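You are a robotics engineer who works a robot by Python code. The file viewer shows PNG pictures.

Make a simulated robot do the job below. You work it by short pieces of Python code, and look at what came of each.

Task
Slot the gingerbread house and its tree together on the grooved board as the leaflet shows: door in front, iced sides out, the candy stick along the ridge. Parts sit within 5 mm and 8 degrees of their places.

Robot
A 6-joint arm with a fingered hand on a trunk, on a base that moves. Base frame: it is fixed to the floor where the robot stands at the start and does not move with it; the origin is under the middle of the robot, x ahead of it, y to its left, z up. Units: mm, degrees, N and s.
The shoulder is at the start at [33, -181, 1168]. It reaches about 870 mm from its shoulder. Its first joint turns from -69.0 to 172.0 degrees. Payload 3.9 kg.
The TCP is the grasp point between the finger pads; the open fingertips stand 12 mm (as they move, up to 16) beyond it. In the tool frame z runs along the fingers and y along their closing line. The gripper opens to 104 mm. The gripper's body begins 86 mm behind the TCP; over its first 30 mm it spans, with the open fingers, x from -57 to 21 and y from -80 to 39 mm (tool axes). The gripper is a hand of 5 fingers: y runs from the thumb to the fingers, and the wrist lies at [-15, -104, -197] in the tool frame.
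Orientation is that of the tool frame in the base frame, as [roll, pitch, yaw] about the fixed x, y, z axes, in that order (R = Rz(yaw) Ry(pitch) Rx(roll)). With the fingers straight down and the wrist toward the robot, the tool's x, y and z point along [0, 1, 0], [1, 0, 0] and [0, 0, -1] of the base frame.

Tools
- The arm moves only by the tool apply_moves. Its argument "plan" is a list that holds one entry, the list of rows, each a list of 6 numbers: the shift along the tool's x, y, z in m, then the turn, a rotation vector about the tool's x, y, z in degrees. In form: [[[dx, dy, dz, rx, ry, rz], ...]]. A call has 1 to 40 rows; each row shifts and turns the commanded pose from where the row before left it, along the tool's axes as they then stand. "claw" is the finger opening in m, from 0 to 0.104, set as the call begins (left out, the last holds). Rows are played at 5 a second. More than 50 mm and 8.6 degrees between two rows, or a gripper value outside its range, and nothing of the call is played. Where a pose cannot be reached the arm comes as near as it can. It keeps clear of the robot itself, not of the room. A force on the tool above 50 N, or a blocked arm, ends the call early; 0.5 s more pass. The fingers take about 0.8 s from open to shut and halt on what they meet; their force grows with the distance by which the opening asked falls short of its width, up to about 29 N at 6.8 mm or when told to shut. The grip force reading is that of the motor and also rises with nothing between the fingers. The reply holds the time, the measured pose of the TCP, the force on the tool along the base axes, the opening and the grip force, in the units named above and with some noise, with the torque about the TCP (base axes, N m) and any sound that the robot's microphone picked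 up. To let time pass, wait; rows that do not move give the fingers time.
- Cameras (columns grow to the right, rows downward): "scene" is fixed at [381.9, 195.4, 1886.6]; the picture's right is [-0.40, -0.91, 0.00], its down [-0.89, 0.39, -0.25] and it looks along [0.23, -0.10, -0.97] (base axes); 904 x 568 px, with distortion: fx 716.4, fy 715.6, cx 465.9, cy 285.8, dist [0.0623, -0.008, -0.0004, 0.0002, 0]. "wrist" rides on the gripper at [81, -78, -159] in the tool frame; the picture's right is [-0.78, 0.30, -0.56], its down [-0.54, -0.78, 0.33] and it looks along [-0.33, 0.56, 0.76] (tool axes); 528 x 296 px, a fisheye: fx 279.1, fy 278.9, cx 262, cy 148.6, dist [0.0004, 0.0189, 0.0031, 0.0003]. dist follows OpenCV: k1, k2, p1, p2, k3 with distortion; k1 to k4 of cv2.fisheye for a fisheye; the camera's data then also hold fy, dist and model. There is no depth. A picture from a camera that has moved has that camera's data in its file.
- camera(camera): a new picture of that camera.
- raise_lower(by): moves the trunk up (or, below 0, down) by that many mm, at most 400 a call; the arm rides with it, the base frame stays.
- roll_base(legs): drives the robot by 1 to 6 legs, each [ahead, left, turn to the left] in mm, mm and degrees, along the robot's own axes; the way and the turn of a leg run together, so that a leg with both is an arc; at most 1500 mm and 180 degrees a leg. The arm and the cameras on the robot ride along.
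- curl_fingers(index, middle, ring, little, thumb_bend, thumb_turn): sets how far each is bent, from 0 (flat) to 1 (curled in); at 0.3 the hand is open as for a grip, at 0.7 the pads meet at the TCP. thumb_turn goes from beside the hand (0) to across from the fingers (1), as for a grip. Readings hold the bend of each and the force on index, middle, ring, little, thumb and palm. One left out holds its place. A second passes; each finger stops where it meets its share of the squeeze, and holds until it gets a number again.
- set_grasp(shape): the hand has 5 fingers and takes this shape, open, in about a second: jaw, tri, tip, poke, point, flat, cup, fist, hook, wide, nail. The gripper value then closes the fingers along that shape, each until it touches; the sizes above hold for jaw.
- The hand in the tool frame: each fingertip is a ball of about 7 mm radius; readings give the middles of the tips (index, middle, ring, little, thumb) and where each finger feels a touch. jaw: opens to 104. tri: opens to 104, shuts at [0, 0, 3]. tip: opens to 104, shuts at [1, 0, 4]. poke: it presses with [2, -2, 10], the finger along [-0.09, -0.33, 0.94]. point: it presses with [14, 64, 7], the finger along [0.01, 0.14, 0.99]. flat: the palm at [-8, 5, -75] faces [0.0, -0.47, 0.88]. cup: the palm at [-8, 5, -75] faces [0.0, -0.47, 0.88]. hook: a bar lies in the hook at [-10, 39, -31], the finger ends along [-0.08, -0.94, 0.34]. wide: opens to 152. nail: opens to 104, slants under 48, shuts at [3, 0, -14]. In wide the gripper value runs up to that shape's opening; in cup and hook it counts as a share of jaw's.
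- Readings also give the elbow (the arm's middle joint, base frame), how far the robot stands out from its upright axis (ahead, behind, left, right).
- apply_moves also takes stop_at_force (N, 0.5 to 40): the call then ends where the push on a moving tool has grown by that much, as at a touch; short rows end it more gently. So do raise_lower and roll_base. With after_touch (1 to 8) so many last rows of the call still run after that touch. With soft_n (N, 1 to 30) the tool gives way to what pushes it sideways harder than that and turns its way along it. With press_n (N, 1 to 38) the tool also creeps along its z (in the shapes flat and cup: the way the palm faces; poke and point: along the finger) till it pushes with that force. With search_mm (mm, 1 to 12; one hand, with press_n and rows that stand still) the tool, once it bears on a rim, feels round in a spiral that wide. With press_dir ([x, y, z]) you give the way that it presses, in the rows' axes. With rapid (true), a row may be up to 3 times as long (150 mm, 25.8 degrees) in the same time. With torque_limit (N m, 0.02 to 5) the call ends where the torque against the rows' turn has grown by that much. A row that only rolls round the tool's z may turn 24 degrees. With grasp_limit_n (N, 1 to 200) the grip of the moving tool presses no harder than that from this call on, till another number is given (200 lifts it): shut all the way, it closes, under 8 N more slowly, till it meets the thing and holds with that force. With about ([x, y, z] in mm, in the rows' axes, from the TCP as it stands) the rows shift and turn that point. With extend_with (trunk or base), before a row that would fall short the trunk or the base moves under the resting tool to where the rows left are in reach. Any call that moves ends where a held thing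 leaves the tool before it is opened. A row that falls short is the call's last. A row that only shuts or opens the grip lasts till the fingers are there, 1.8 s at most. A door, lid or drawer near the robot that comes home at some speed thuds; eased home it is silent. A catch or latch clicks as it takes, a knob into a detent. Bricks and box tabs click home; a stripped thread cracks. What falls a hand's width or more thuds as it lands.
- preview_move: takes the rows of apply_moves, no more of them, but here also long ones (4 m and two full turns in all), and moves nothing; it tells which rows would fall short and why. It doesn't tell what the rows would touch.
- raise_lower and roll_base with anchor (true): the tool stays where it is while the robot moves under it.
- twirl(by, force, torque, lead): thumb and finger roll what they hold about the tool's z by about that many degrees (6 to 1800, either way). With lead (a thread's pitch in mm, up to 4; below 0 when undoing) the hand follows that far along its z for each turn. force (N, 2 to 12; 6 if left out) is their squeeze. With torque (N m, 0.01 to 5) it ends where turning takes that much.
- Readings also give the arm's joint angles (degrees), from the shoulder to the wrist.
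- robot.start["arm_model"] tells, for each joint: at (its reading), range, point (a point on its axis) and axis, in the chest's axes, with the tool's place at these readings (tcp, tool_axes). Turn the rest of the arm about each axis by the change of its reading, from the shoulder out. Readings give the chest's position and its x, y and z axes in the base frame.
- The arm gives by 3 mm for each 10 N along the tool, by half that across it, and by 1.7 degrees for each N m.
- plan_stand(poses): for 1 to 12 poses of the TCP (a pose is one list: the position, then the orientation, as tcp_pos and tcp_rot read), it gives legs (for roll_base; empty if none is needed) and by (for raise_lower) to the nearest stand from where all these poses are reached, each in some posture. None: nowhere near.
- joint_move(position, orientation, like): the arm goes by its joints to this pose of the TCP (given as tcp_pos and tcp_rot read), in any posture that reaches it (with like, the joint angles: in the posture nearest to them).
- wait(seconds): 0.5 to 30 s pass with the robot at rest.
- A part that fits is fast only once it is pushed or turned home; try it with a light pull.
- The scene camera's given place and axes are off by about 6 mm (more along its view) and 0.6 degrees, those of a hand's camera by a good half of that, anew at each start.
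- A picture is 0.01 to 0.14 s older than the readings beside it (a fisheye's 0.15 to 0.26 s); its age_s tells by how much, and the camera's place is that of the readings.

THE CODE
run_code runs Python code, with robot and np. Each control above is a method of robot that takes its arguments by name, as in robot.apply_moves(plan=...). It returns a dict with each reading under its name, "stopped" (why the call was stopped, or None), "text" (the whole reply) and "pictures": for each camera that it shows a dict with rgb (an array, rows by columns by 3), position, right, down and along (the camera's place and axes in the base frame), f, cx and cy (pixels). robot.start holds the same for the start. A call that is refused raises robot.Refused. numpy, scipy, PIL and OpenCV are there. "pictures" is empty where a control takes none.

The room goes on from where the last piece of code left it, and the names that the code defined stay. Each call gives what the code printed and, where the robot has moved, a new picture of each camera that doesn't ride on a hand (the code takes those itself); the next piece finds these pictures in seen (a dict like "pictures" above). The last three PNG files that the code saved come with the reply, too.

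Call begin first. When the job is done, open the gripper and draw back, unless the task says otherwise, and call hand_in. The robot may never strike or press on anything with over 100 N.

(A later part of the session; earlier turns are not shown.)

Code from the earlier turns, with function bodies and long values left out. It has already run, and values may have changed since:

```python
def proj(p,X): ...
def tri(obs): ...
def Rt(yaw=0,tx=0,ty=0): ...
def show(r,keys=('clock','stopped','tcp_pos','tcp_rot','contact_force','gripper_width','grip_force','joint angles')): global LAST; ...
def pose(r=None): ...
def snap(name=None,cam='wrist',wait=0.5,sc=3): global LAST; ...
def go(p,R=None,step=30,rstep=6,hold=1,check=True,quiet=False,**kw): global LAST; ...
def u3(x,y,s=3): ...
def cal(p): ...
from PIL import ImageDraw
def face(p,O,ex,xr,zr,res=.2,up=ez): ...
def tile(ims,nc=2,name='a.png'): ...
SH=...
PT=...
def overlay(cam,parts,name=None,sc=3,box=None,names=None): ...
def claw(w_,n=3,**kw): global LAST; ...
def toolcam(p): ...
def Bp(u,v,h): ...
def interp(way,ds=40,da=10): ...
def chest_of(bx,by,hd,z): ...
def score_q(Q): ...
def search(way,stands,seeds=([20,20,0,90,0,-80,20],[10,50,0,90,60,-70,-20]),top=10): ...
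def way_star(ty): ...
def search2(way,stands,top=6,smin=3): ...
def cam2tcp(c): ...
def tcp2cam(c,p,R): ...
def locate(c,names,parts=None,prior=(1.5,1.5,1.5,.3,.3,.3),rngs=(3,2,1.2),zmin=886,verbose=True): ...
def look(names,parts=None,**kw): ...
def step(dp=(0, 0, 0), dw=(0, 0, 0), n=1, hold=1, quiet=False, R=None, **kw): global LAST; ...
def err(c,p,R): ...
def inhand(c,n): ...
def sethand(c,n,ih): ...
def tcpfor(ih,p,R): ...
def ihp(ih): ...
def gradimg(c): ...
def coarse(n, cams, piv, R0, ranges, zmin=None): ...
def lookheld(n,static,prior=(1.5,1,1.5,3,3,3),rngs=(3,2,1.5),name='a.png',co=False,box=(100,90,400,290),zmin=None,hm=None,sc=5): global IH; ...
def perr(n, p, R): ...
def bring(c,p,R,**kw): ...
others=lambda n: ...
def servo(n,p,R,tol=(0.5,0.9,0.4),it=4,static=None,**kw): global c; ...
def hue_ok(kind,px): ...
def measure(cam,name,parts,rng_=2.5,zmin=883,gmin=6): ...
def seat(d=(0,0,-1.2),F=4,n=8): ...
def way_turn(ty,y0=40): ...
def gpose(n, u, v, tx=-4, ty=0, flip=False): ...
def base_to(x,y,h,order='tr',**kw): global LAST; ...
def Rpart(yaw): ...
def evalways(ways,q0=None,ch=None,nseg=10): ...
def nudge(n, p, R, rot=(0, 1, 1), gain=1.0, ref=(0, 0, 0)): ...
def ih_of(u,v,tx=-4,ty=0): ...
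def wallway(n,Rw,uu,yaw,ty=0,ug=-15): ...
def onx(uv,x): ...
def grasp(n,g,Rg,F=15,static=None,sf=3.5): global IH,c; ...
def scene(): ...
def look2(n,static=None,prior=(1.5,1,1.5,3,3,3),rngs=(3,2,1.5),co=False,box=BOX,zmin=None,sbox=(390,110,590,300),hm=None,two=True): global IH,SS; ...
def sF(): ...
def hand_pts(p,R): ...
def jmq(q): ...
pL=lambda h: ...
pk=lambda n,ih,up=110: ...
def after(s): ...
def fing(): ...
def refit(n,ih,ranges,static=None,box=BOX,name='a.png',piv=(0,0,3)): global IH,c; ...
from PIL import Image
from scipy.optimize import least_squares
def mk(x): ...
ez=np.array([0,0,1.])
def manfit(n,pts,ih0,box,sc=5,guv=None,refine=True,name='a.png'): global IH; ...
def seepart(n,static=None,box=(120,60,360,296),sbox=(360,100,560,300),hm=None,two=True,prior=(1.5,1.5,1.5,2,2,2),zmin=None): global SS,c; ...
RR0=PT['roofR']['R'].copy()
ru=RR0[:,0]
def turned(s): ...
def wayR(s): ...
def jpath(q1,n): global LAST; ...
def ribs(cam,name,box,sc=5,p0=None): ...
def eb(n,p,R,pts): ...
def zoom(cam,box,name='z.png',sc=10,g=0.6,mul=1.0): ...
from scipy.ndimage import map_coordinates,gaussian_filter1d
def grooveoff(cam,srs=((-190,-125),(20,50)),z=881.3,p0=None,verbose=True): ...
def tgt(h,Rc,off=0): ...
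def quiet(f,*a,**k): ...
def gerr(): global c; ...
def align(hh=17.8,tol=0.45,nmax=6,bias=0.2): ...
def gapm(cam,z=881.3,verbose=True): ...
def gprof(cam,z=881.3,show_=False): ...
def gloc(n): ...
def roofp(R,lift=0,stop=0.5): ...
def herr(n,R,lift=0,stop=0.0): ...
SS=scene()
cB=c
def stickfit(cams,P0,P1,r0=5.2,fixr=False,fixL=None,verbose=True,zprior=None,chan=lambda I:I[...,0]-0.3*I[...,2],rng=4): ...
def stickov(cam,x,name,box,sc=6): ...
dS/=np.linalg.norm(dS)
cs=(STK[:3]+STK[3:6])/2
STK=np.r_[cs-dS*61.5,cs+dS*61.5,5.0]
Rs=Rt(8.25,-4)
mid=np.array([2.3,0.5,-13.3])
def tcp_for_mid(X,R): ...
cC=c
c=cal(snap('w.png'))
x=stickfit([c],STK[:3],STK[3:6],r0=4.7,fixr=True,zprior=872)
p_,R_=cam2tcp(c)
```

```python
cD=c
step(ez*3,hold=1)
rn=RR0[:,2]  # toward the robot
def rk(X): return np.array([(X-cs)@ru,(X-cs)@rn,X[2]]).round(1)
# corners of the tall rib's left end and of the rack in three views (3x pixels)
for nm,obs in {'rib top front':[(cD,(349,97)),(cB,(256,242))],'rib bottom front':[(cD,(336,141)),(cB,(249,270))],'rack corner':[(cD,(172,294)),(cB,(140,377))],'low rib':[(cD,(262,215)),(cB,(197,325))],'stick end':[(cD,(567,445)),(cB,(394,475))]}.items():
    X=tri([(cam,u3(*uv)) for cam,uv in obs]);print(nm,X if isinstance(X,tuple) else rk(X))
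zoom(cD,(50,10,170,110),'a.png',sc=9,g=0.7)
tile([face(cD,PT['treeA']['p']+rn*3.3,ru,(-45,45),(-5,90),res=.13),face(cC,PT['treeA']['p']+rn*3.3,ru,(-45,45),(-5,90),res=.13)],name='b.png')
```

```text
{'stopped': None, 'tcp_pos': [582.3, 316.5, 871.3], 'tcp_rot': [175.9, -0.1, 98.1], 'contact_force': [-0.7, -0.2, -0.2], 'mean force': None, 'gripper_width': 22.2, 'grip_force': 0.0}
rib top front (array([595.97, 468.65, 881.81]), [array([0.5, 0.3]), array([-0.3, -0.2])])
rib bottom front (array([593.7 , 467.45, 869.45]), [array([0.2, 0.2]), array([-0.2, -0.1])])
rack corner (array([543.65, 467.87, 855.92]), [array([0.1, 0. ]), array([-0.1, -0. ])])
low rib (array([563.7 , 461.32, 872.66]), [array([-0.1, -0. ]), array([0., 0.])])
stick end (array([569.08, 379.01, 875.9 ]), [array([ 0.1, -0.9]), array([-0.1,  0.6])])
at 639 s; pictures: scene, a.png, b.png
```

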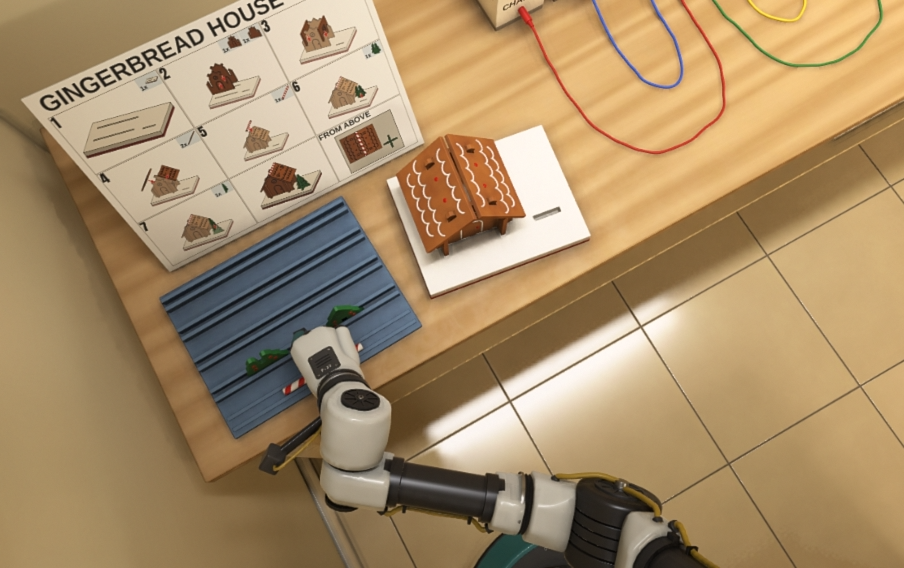

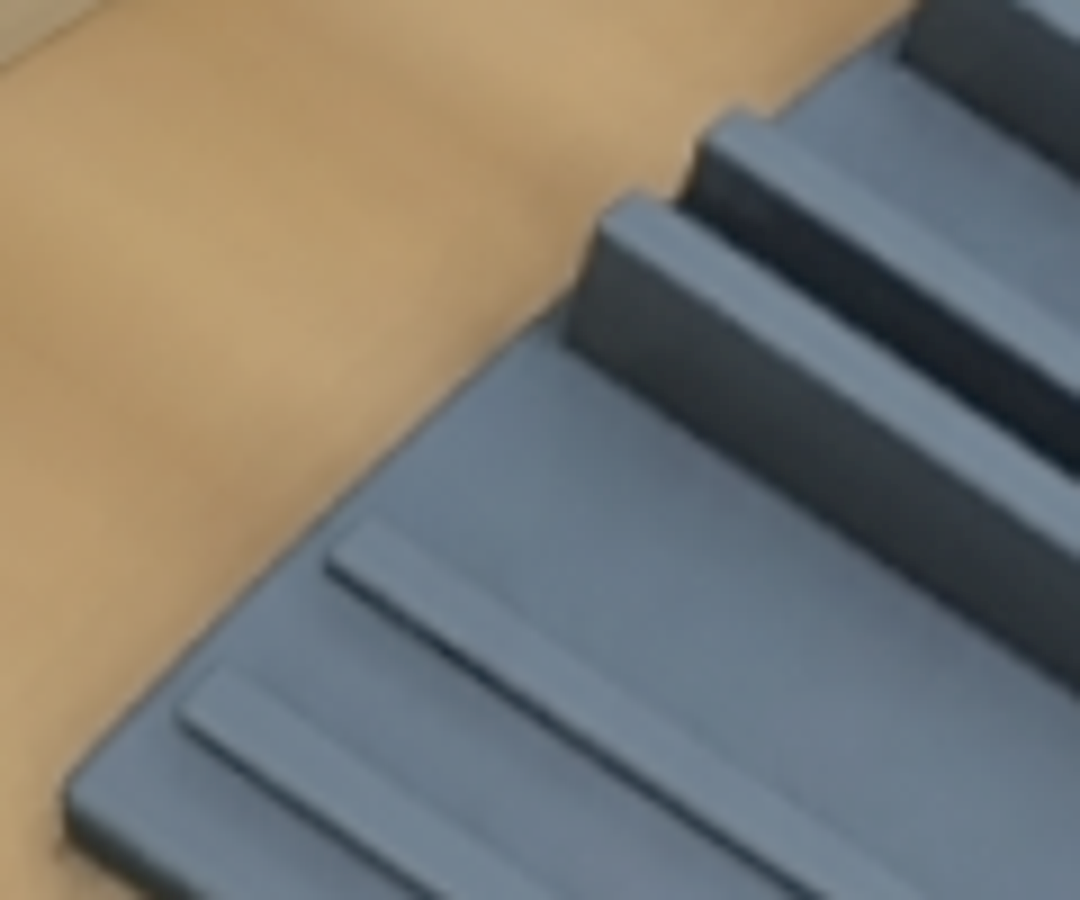

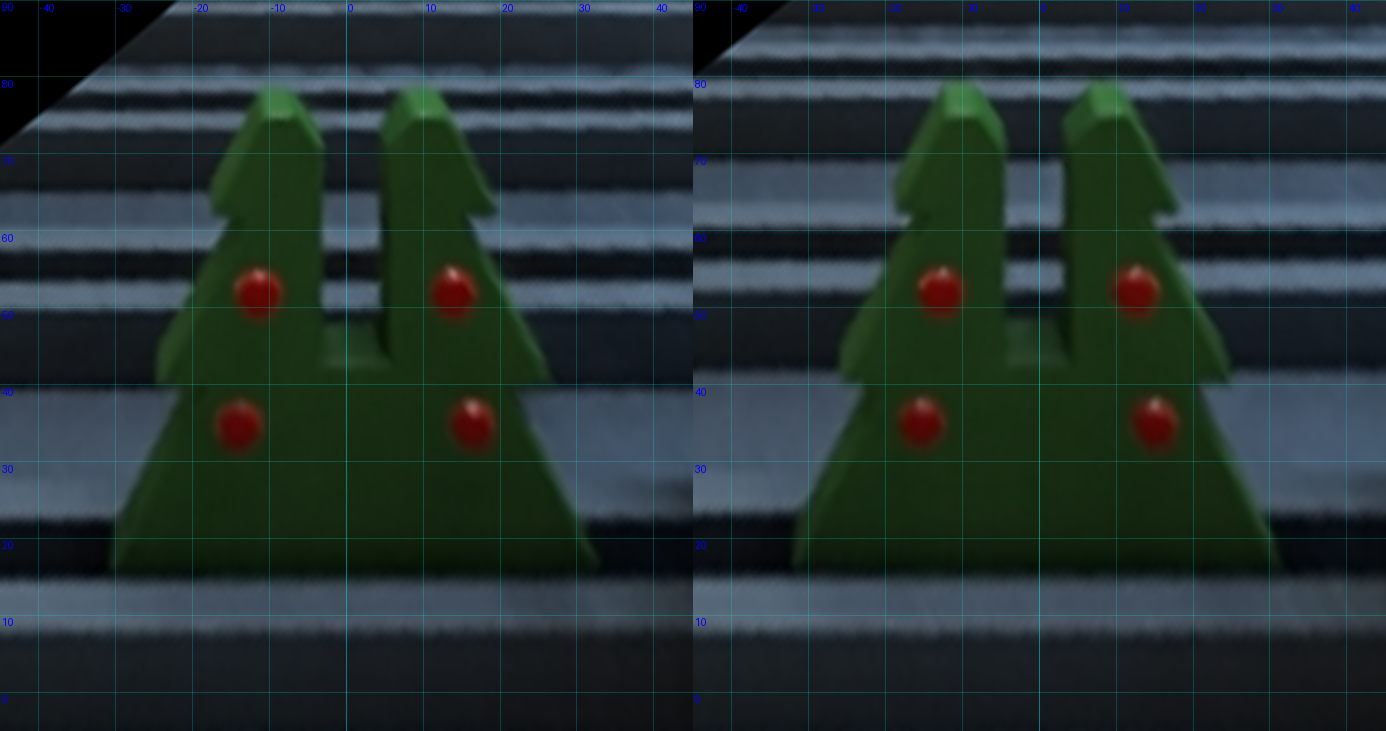

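```python
step(ez*3+rn*2.5,hold=1,quiet=True)
claw(17,n=3)
r=step(-ez*14,n=12,hold=2,stop_at_force=2.0);fing()
c=cal(snap('w.png'))
x=stickfit([c],STK[:3],STK[3:6],r0=4.7,fixr=True,zprior=872)
p_,R_=cam2tcp(c);print('stick mid in tool',R_.T@((x[:3]+x[3:6])/2-p_),'dir',R_.T@(x[3:6]-x[:3])/123)
zoom(c,(220,100,340,260),'a.png',sc=8,g=0.6)
```

```text
w 17.0 F 0.1 [0.0, 0.0, 0.0, 0.0, 0.0, 0.1] [[3.6, 16.5, -13.9], [-9.3, -3.8, -47.5], [-24.8, -7.2, -55.5], [-36.2, -8.2, -61.5], [2.1, -15.8, -15.3]] [-0.5, 0.6, -0.3] None
{'stopped': "stopped in row 9: the force on the tool changed by as much as was asked; the commanded pose now lies on the row's line, as far along as the tool got", 'tcp_pos': [580.2, 317.3, 868.4], 'tcp_rot': [175.8, -0.1, 98.1], 'contact_force': [-1.7, -1.2, 0.5], 'mean force': None, 'gripper_width': 16.9, 'grip_force': 0.1}
[[3.6, 16.5, -13.9], [-9.2, -4.0, -47.7], [-24.8, -7.2, -55.5], [-36.2, -8.2, -61.5], [2.1, -15.8, -15.3]] [0.0, 0.0, 0.0, 0.0, 0.1, 0.0] None 0.1
stick [572.11 380.29 872.01] [589.9  258.58 872.01] r 4.82 n [54] med 0.21
stick mid in tool [ 1.77  2.07 -2.96] dir [-1.  0. -0.]
at 643 s; pictures: scene, w.png, a.png
```

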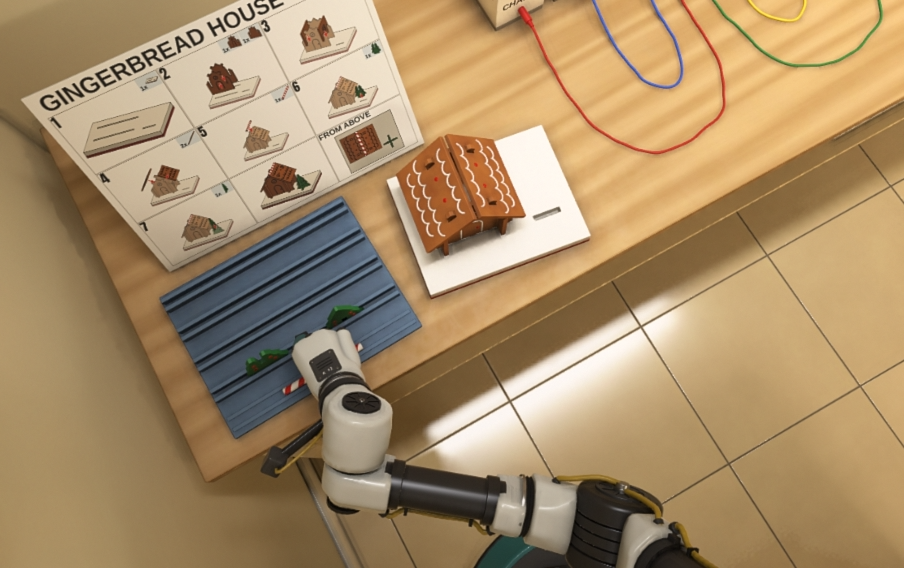

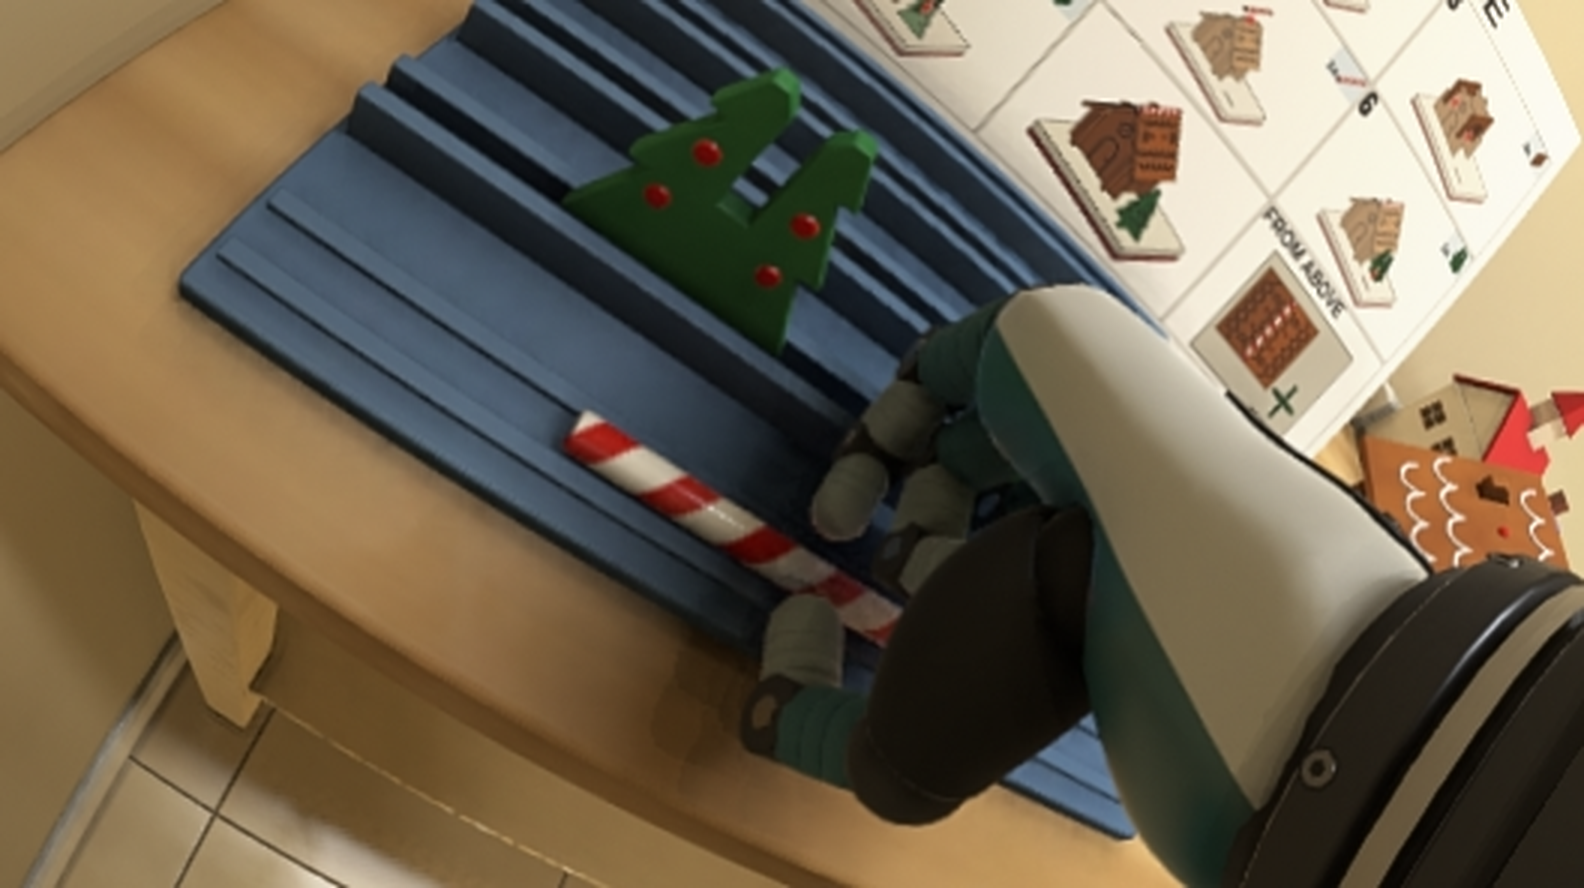

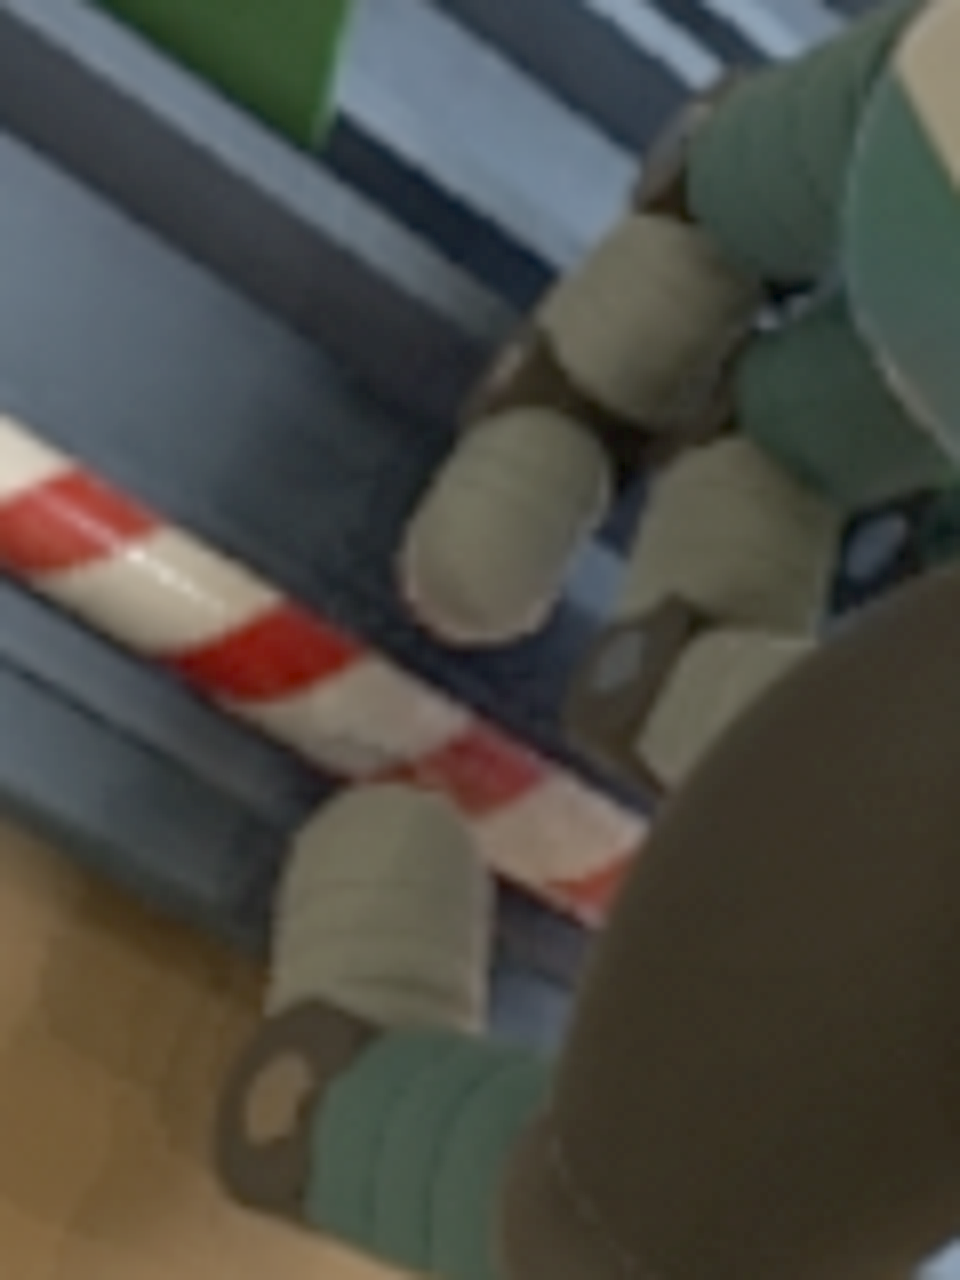

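```python
step(ez*10+rn*1.5,n=2,hold=0,quiet=True)
step(ez*85+rn*25,n=4,hold=1,quiet=True)
LAST=robot.set_grasp(shape='tri');claw(18,n=4)
mid=np.array([0,-0.5,3.5])
r=go(tcp_for_mid(cs+ez*60,Rs),Rs,step=12,hold=0,quiet=True)
r=go(tcp_for_mid(cs+ez*18,Rs),Rs,step=8,hold=2,stop_at_force=2.5);fing()
c=cal(snap('w.png'))
x=stickfit([c],STK[:3],STK[3:6],r0=4.7,fixr=True,zprior=872)
p_,R_=cam2tcp(c);print('stick mid in tool',R_.T@((x[:3]+x[3:6])/2-p_),'dir',R_.T@(x[3:6]-x[:3])/123);stickov(c,x,'a.png',(160,100,340,280),6)
```

```text
w 19.1 F 0.0 [0.0, 0.0, 0.1, 0.0, 0.1, 0.0] [[8.9, 15.8, 3.7], [-8.7, 16.3, 3.9], [-24.6, -6.3, -55.4], [-36.2, -8.2, -61.5], [0.6, -17.4, 2.6]] [-0.6, 0.6, 0.1] None
{'clock': 651.9, 'stopped': None, 'tcp_pos': [579.9, 318.3, 893.1], 'tcp_rot': [176.4, 0.0, 98.4], 'contact_force': [0.2, -0.2, 0.1], 'gripper_width': 19.1, 'grip_force': 0.0, 'joint angles': [17.0, 18.9, 0.0, 82.0, -13.0, -72.8, 51.7]}
[[8.9, 15.8, 3.7], [-8.7, 16.3, 3.9], [-24.6, -6.3, -55.4], [-36.2, -8.2, -61.5], [0.6, -17.4, 2.6]] [0.0, 0.0, 0.0, 0.0, 0.0, 0.0] None 0.0
stick [570.14 380.01 872.01] [588.43 258.37 872.  ] r 4.73 n [49] med 0.20
stick mid in tool [ 1.   -1.88 21.09] dir [-1.  0.  0.]
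at 652 s; pictures: scene, w.png, a.png
```

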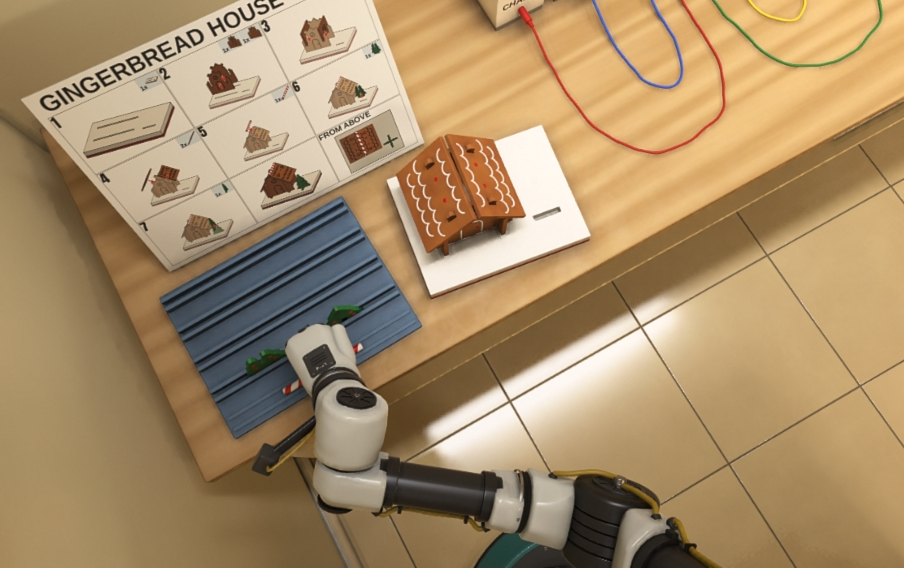

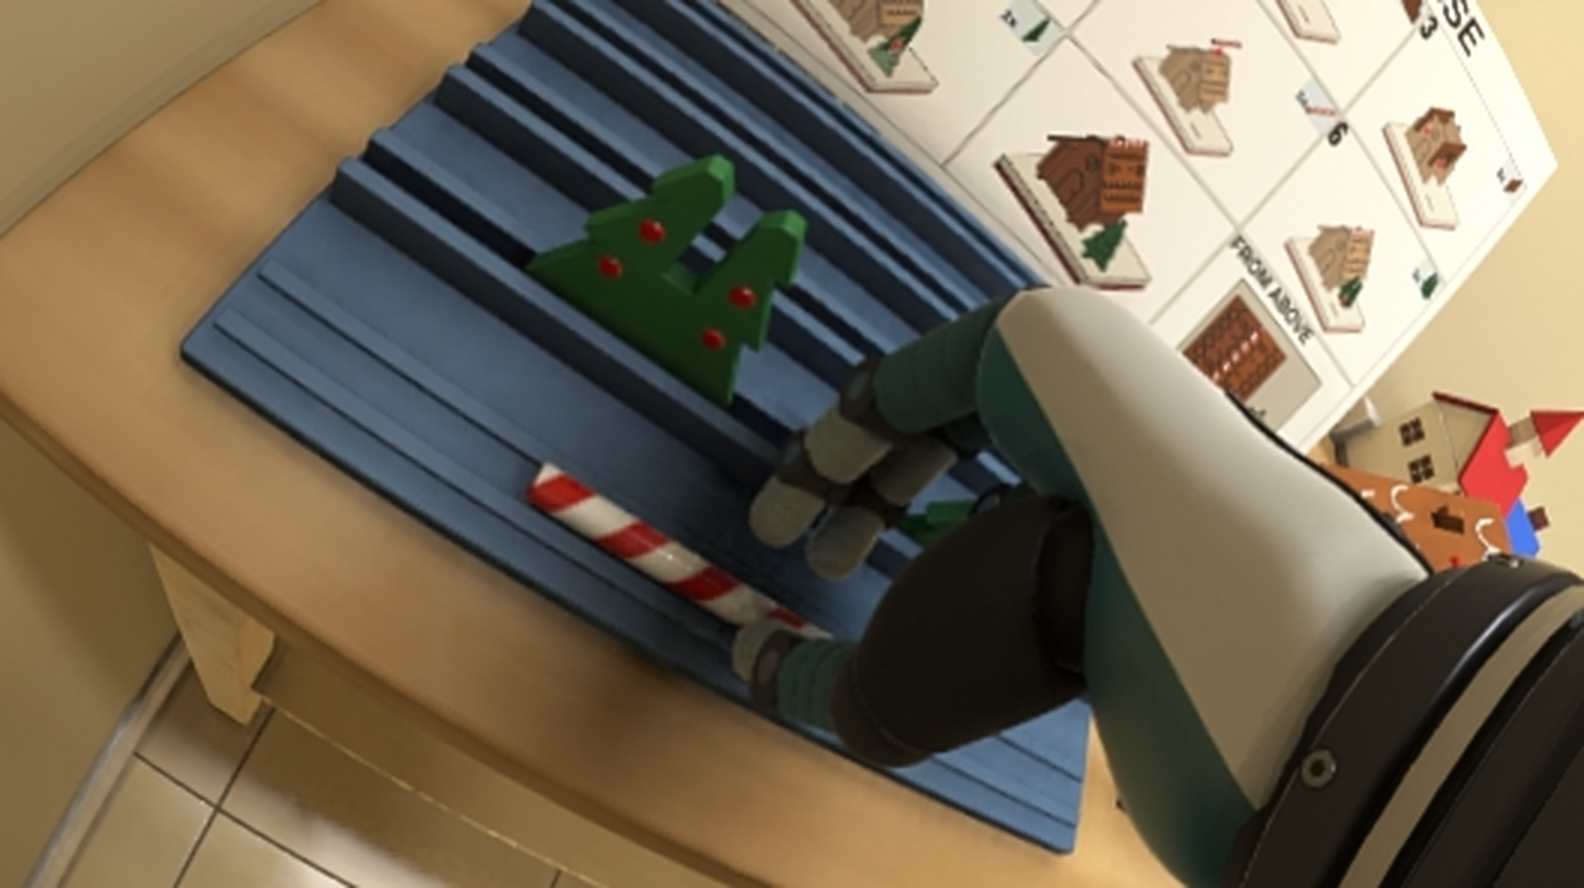

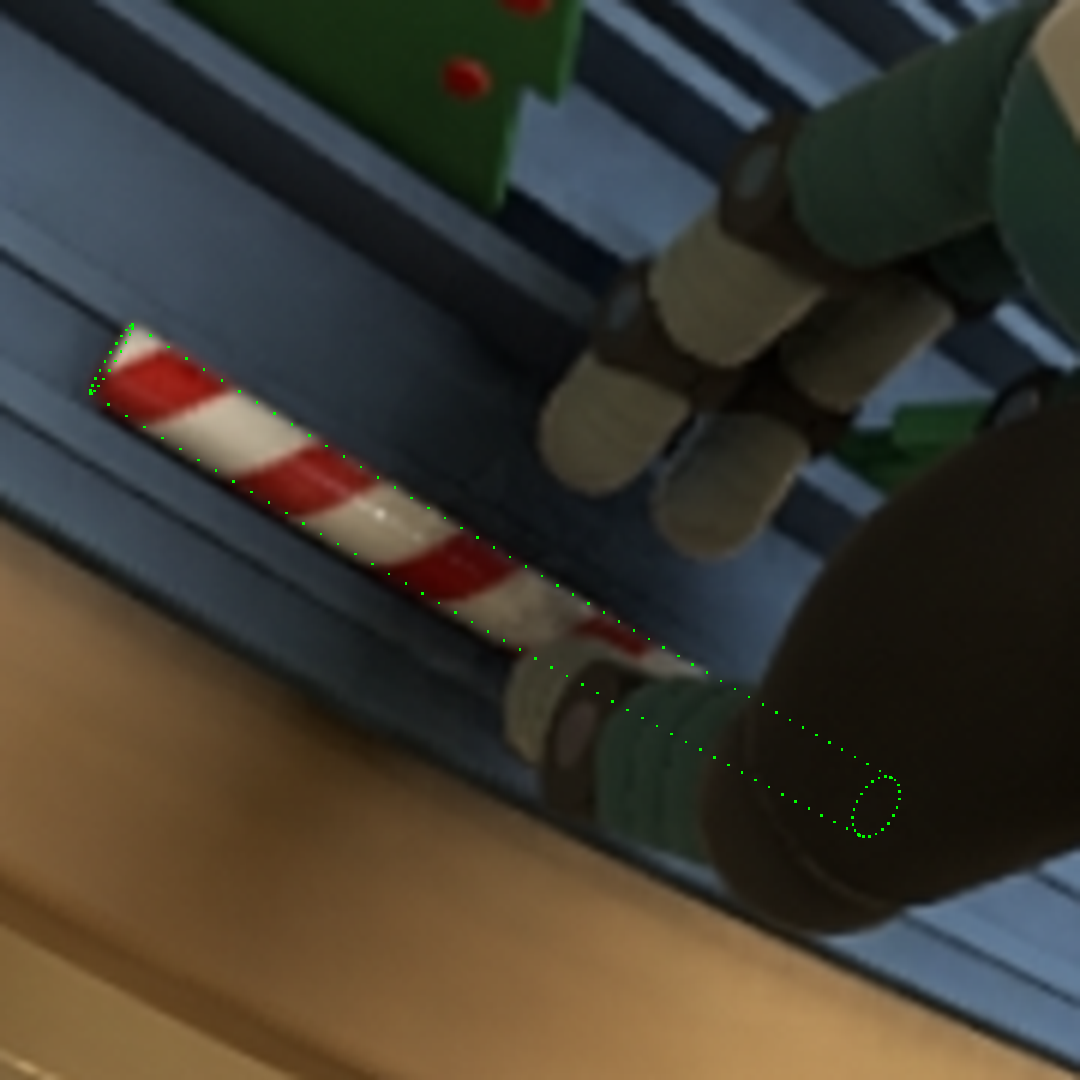

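```python
step(R_@[0.6,-0.8,0]-ez*6,R_[:,0]*2.6,n=3,hold=1,stop_at_force=2.5)
r=step(-ez*12,n=10,hold=2,stop_at_force=2.2);fing()
c=cal(snap('w.png'))
x=stickfit([c],STK[:3],STK[3:6],r0=4.7,fixr=True,zprior=872)
p_,R_=cam2tcp(c);print('stick mid in tool',R_.T@((x[:3]+x[3:6])/2-p_),'dir',R_.T@(x[3:6]-x[:3])/123);stickov(c,x,'a.png',(160,100,340,280),6)
```

```text
{'stopped': None, 'tcp_pos': [579.8, 319.6, 887.2], 'tcp_rot': [178.6, -0.1, 98.3], 'contact_force': [-0.8, 0.7, -0.3], 'mean force': None, 'gripper_width': 19.1, 'grip_force': 0.1}
{'stopped': "stopped in row 8: the force on the tool changed by as much as was asked; the commanded pose now lies on the row's line, as far along as the tool got", 'tcp_pos': [579.7, 319.0, 882.4], 'tcp_rot': [178.7, -0.1, 98.3], 'contact_force': [-2.1, -0.4, 0.3], 'mean force': None, 'gripper_width': 18.0, 'grip_force': 0.0}
[[8.9, 15.8, 3.7], [-8.6, 15.0, 4.3], [-24.6, -6.3, -55.4], [-36.2, -8.2, -61.5], [0.6, -17.4, 2.6]] [0.1, 1.3, 0.0, 0.0, 0.0, 0.0] [None, [-8.8, 36.1, 0.0], None, None, None] 0.0
stick [572.1  380.29 872.01] [590.02 258.6  872.01] r 4.78 n [54] med 0.21
stick mid in tool [-0.    0.74 10.62] dir [-1.  0. -0.]
at 657 s; pictures: scene, w.png, a.png
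```

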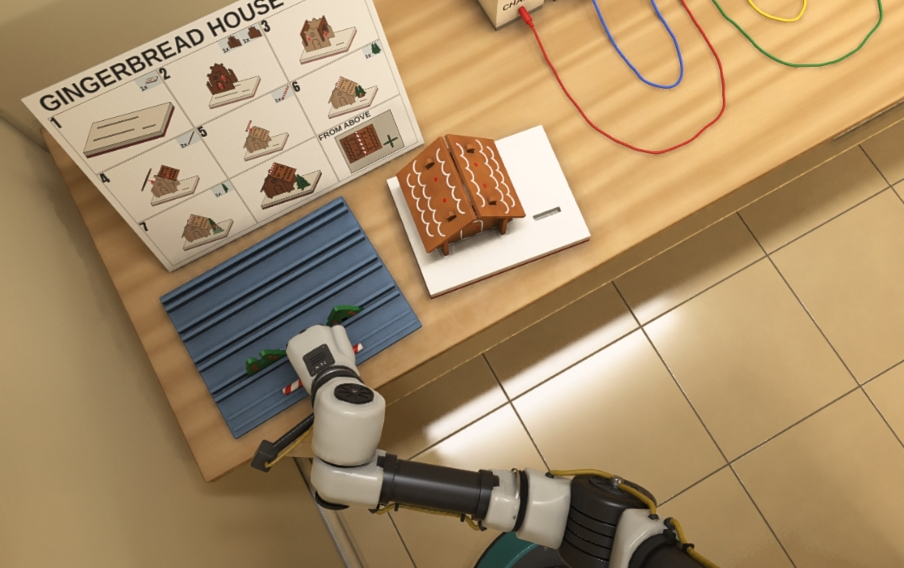

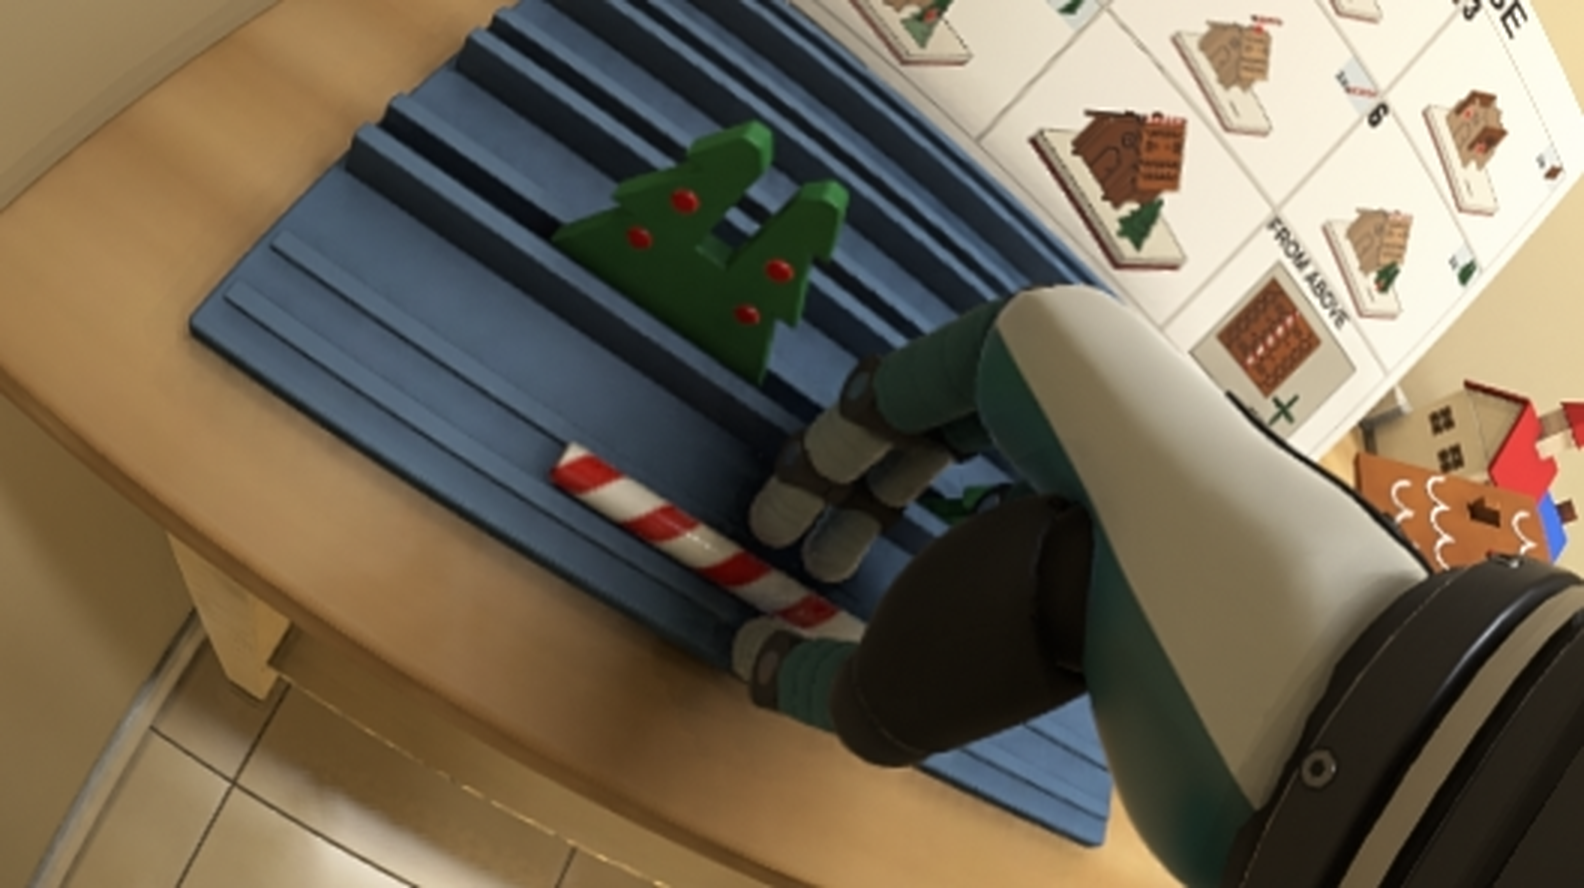

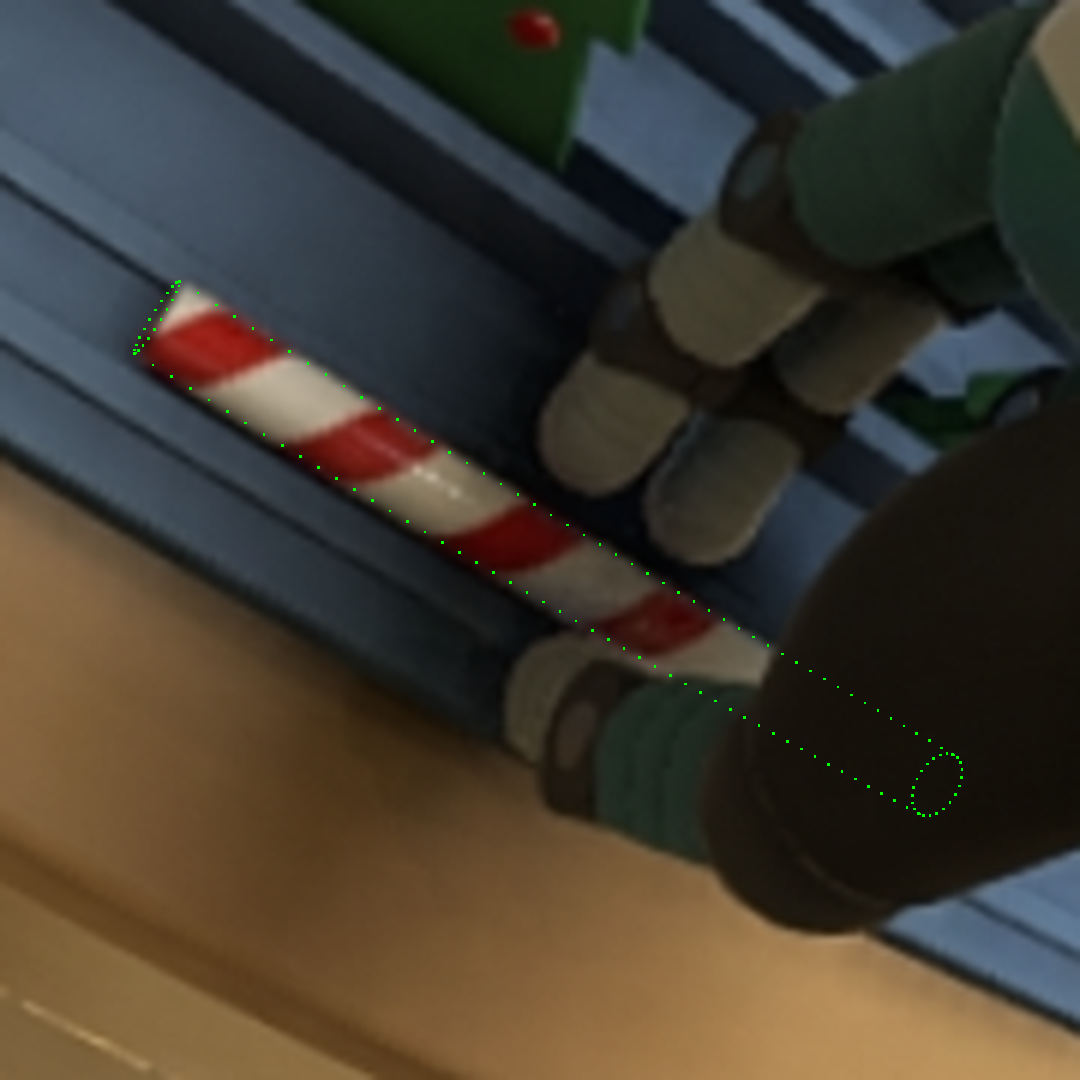

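```python
step(ez*2.0,-R_[:,0]*3.5,n=2,hold=1,quiet=True)
claw(13,n=3)
r=step(-ez*9,n=9,hold=2,stop_at_force=2.2);fing()
c=cal(snap('w.png'))
x=stickfit([c],STK[:3],STK[3:6],r0=4.7,fixr=True,zprior=872)
p_,R_=cam2tcp(c);print('stick mid in tool',R_.T@((x[:3]+x[3:6])/2-p_),'dir',R_.T@(x[3:6]-x[:3])/123);stickov(c,x,'a.png',(160,100,340,280),6)
```

```text
w 11.5 F 0.0 [0.1, 0.1, 0.0, 0.0, 0.0, 0.0] [[8.9, 13.4, 3.8], [-9.0, 13.4, 3.5], [-25.5, -6.9, -55.3], [-36.8, -7.8, -62.1], [0.1, -13.9, 2.5]] [-0.4, 0.8, -0.5] None
{'stopped': "stopped in row 6: the force on the tool changed by as much as was asked; the commanded pose now lies on the row's line, as far along as the tool got", 'tcp_pos': [579.2, 319.3, 882.2], 'tcp_rot': [175.0, 0.0, 98.2], 'contact_force': [0.0, 0.4, 0.5], 'mean force': None, 'gripper_width': 12.0, 'grip_force': 0.2}
[[8.9, 13.4, 3.8], [-9.0, 13.4, 3.5], [-25.5, -6.9, -55.3], [-36.8, -7.8, -62.1], [0.1, -13.9, 2.5]] [0.1, 0.0, 0.1, 0.0, 0.6, 0.0] [None, None, None, None, [-0.6, -13.3, 9.8]] 0.2
stick [570.89 380.11 872.01] [589.22 258.49 872.  ] r 4.71 n [44] med 0.22
stick mid in tool [ 0.36 -0.09 10.39] dir [-1.    0.01  0.  ]
at 661 s; pictures: scene, w.png, a.png
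```

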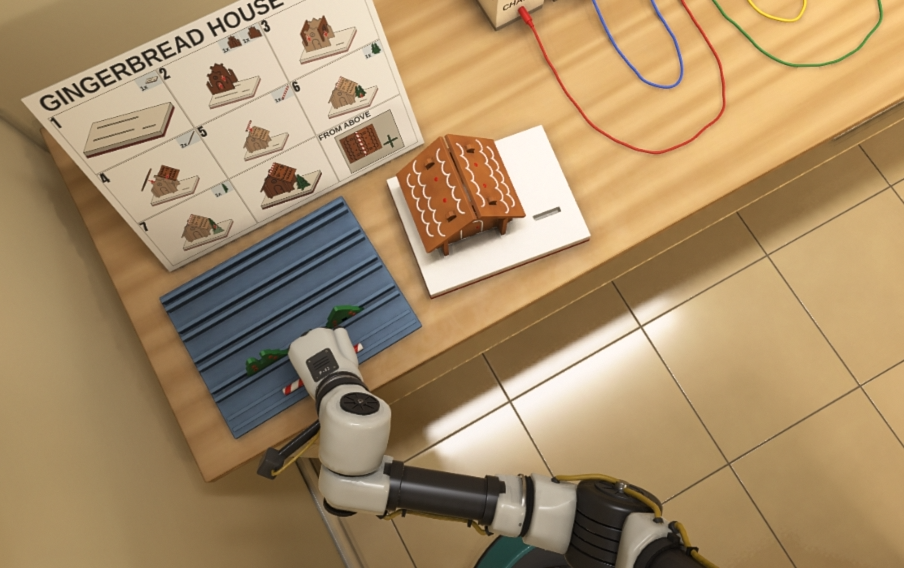

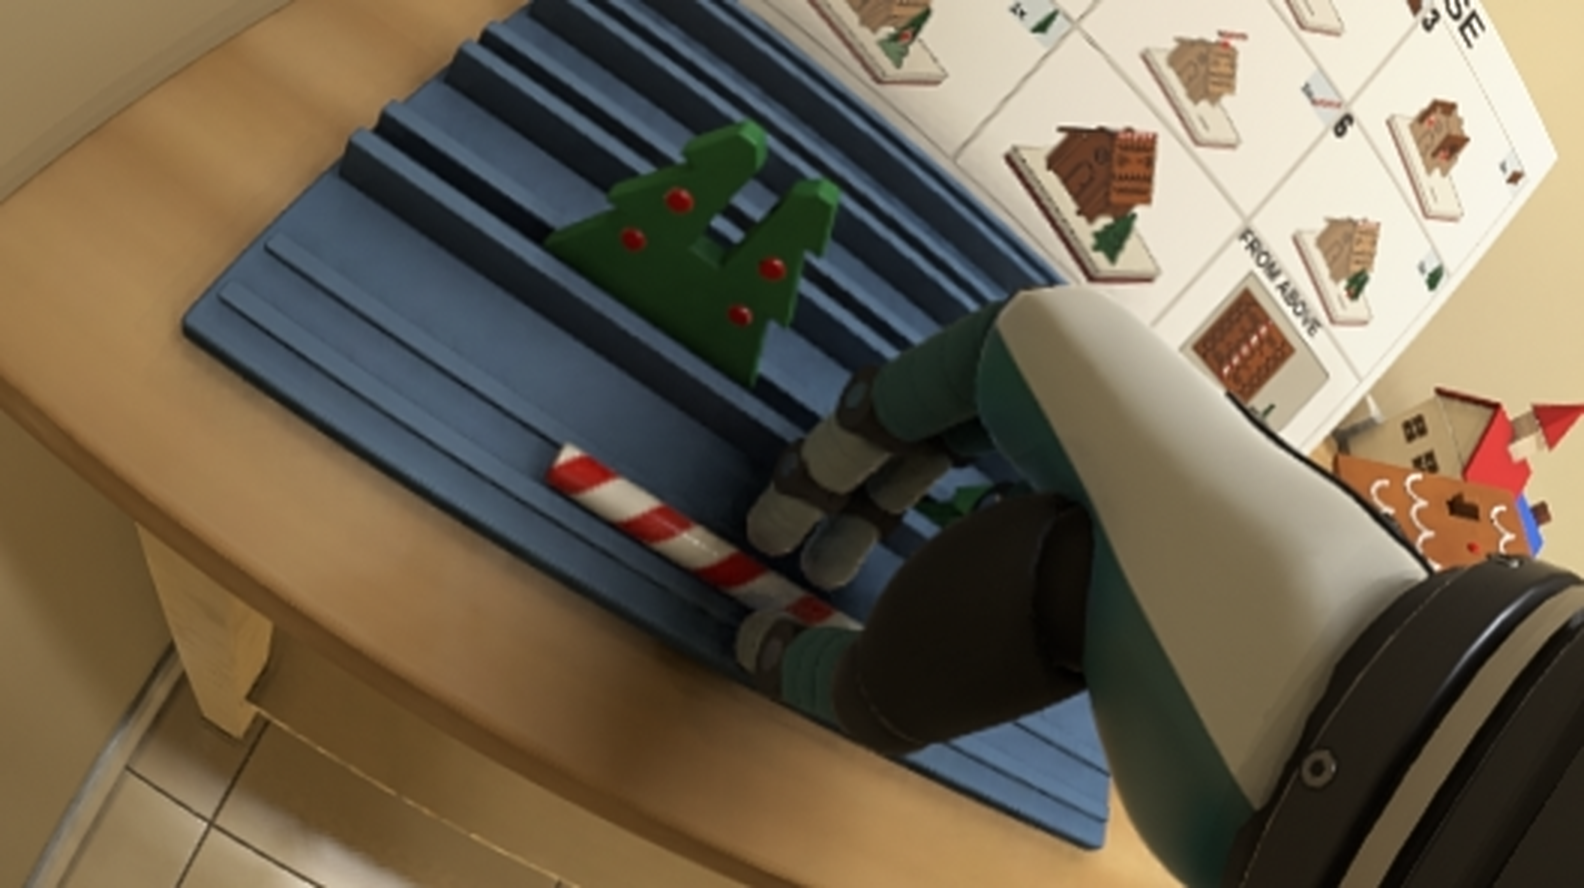

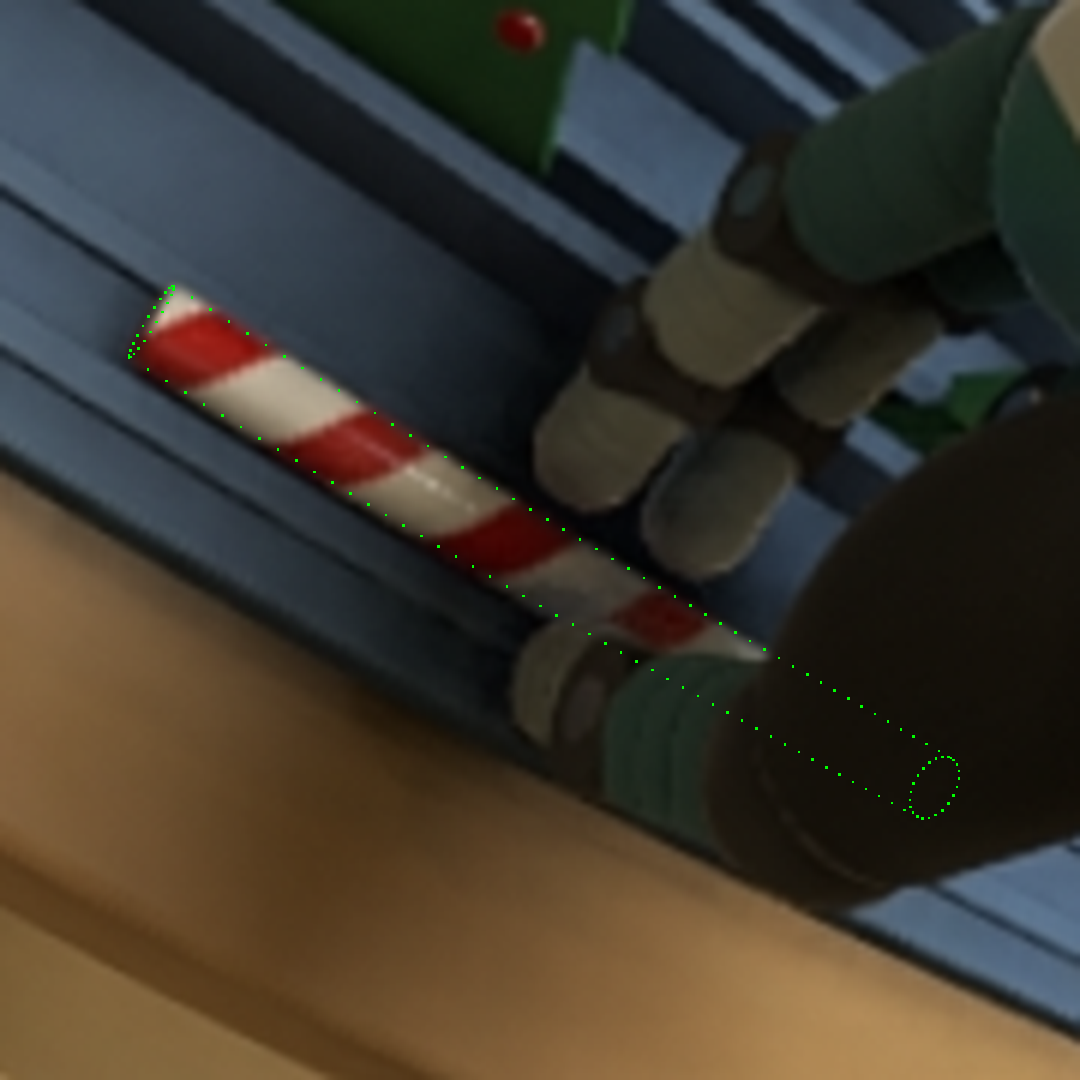

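```python
p_,R_=pose()
step(ez*0.5,R_[:,0]*2.0,n=2,hold=1,quiet=True)
LAST=robot.apply_moves(plan=[[[0]*6]*5],press_n=3);show(LAST,('stopped','tcp_pos','tcp_rot','mean force'));fing()
LAST=robot.apply_moves(plan=[[[0]*6]*8],claw=0,grasp_limit_n=5,press_n=3);show(LAST,('stopped','tcp_pos','tcp_rot','mean force','gripper_width'));fing()
c=cal(snap('w.png'));zoom(c,(160,100,340,280),'a.png',sc=6,g=0.7)
```

```text
{'stopped': None, 'tcp_pos': [580.2, 318.0, 881.2], 'tcp_rot': [177.0, 0.0, 98.2], 'mean force': [-0.35, -0.13, 2.34]}
[[8.9, 13.4, 3.8], [-9.0, 13.4, 3.5], [-25.5, -6.9, -55.3], [-36.8, -7.8, -62.1], [0.6, -14.8, 3.4]] [0.1, 0.4, 0.0, 0.0, 3.0, 0.0] [None, [-9.1, 11.2, 11.1], None, None, [2.0, -16.2, 11.9]] 0.0
{'stopped': None, 'tcp_pos': [582.0, 319.6, 881.4], 'tcp_rot': [176.9, 0.0, 98.1], 'mean force': [2.12, 0.01, 3.44], 'gripper_width': 4.7}
[[8.9, 8.8, 4.7], [-9.2, 10.3, 4.9], [-25.6, -6.4, -64.3], [-37.1, -6.9, -68.7], [0.0, -11.6, 3.1]] [3.4, 5.4, 0.1, 0.0, 6.2, 0.0] [[13.4, 8.8, 10.6], [-5.5, 8.9, 11.9], None, None, [-4.0, -12.6, 9.5]] 5.3
at 666 s; pictures: scene, w.png, a.png
```

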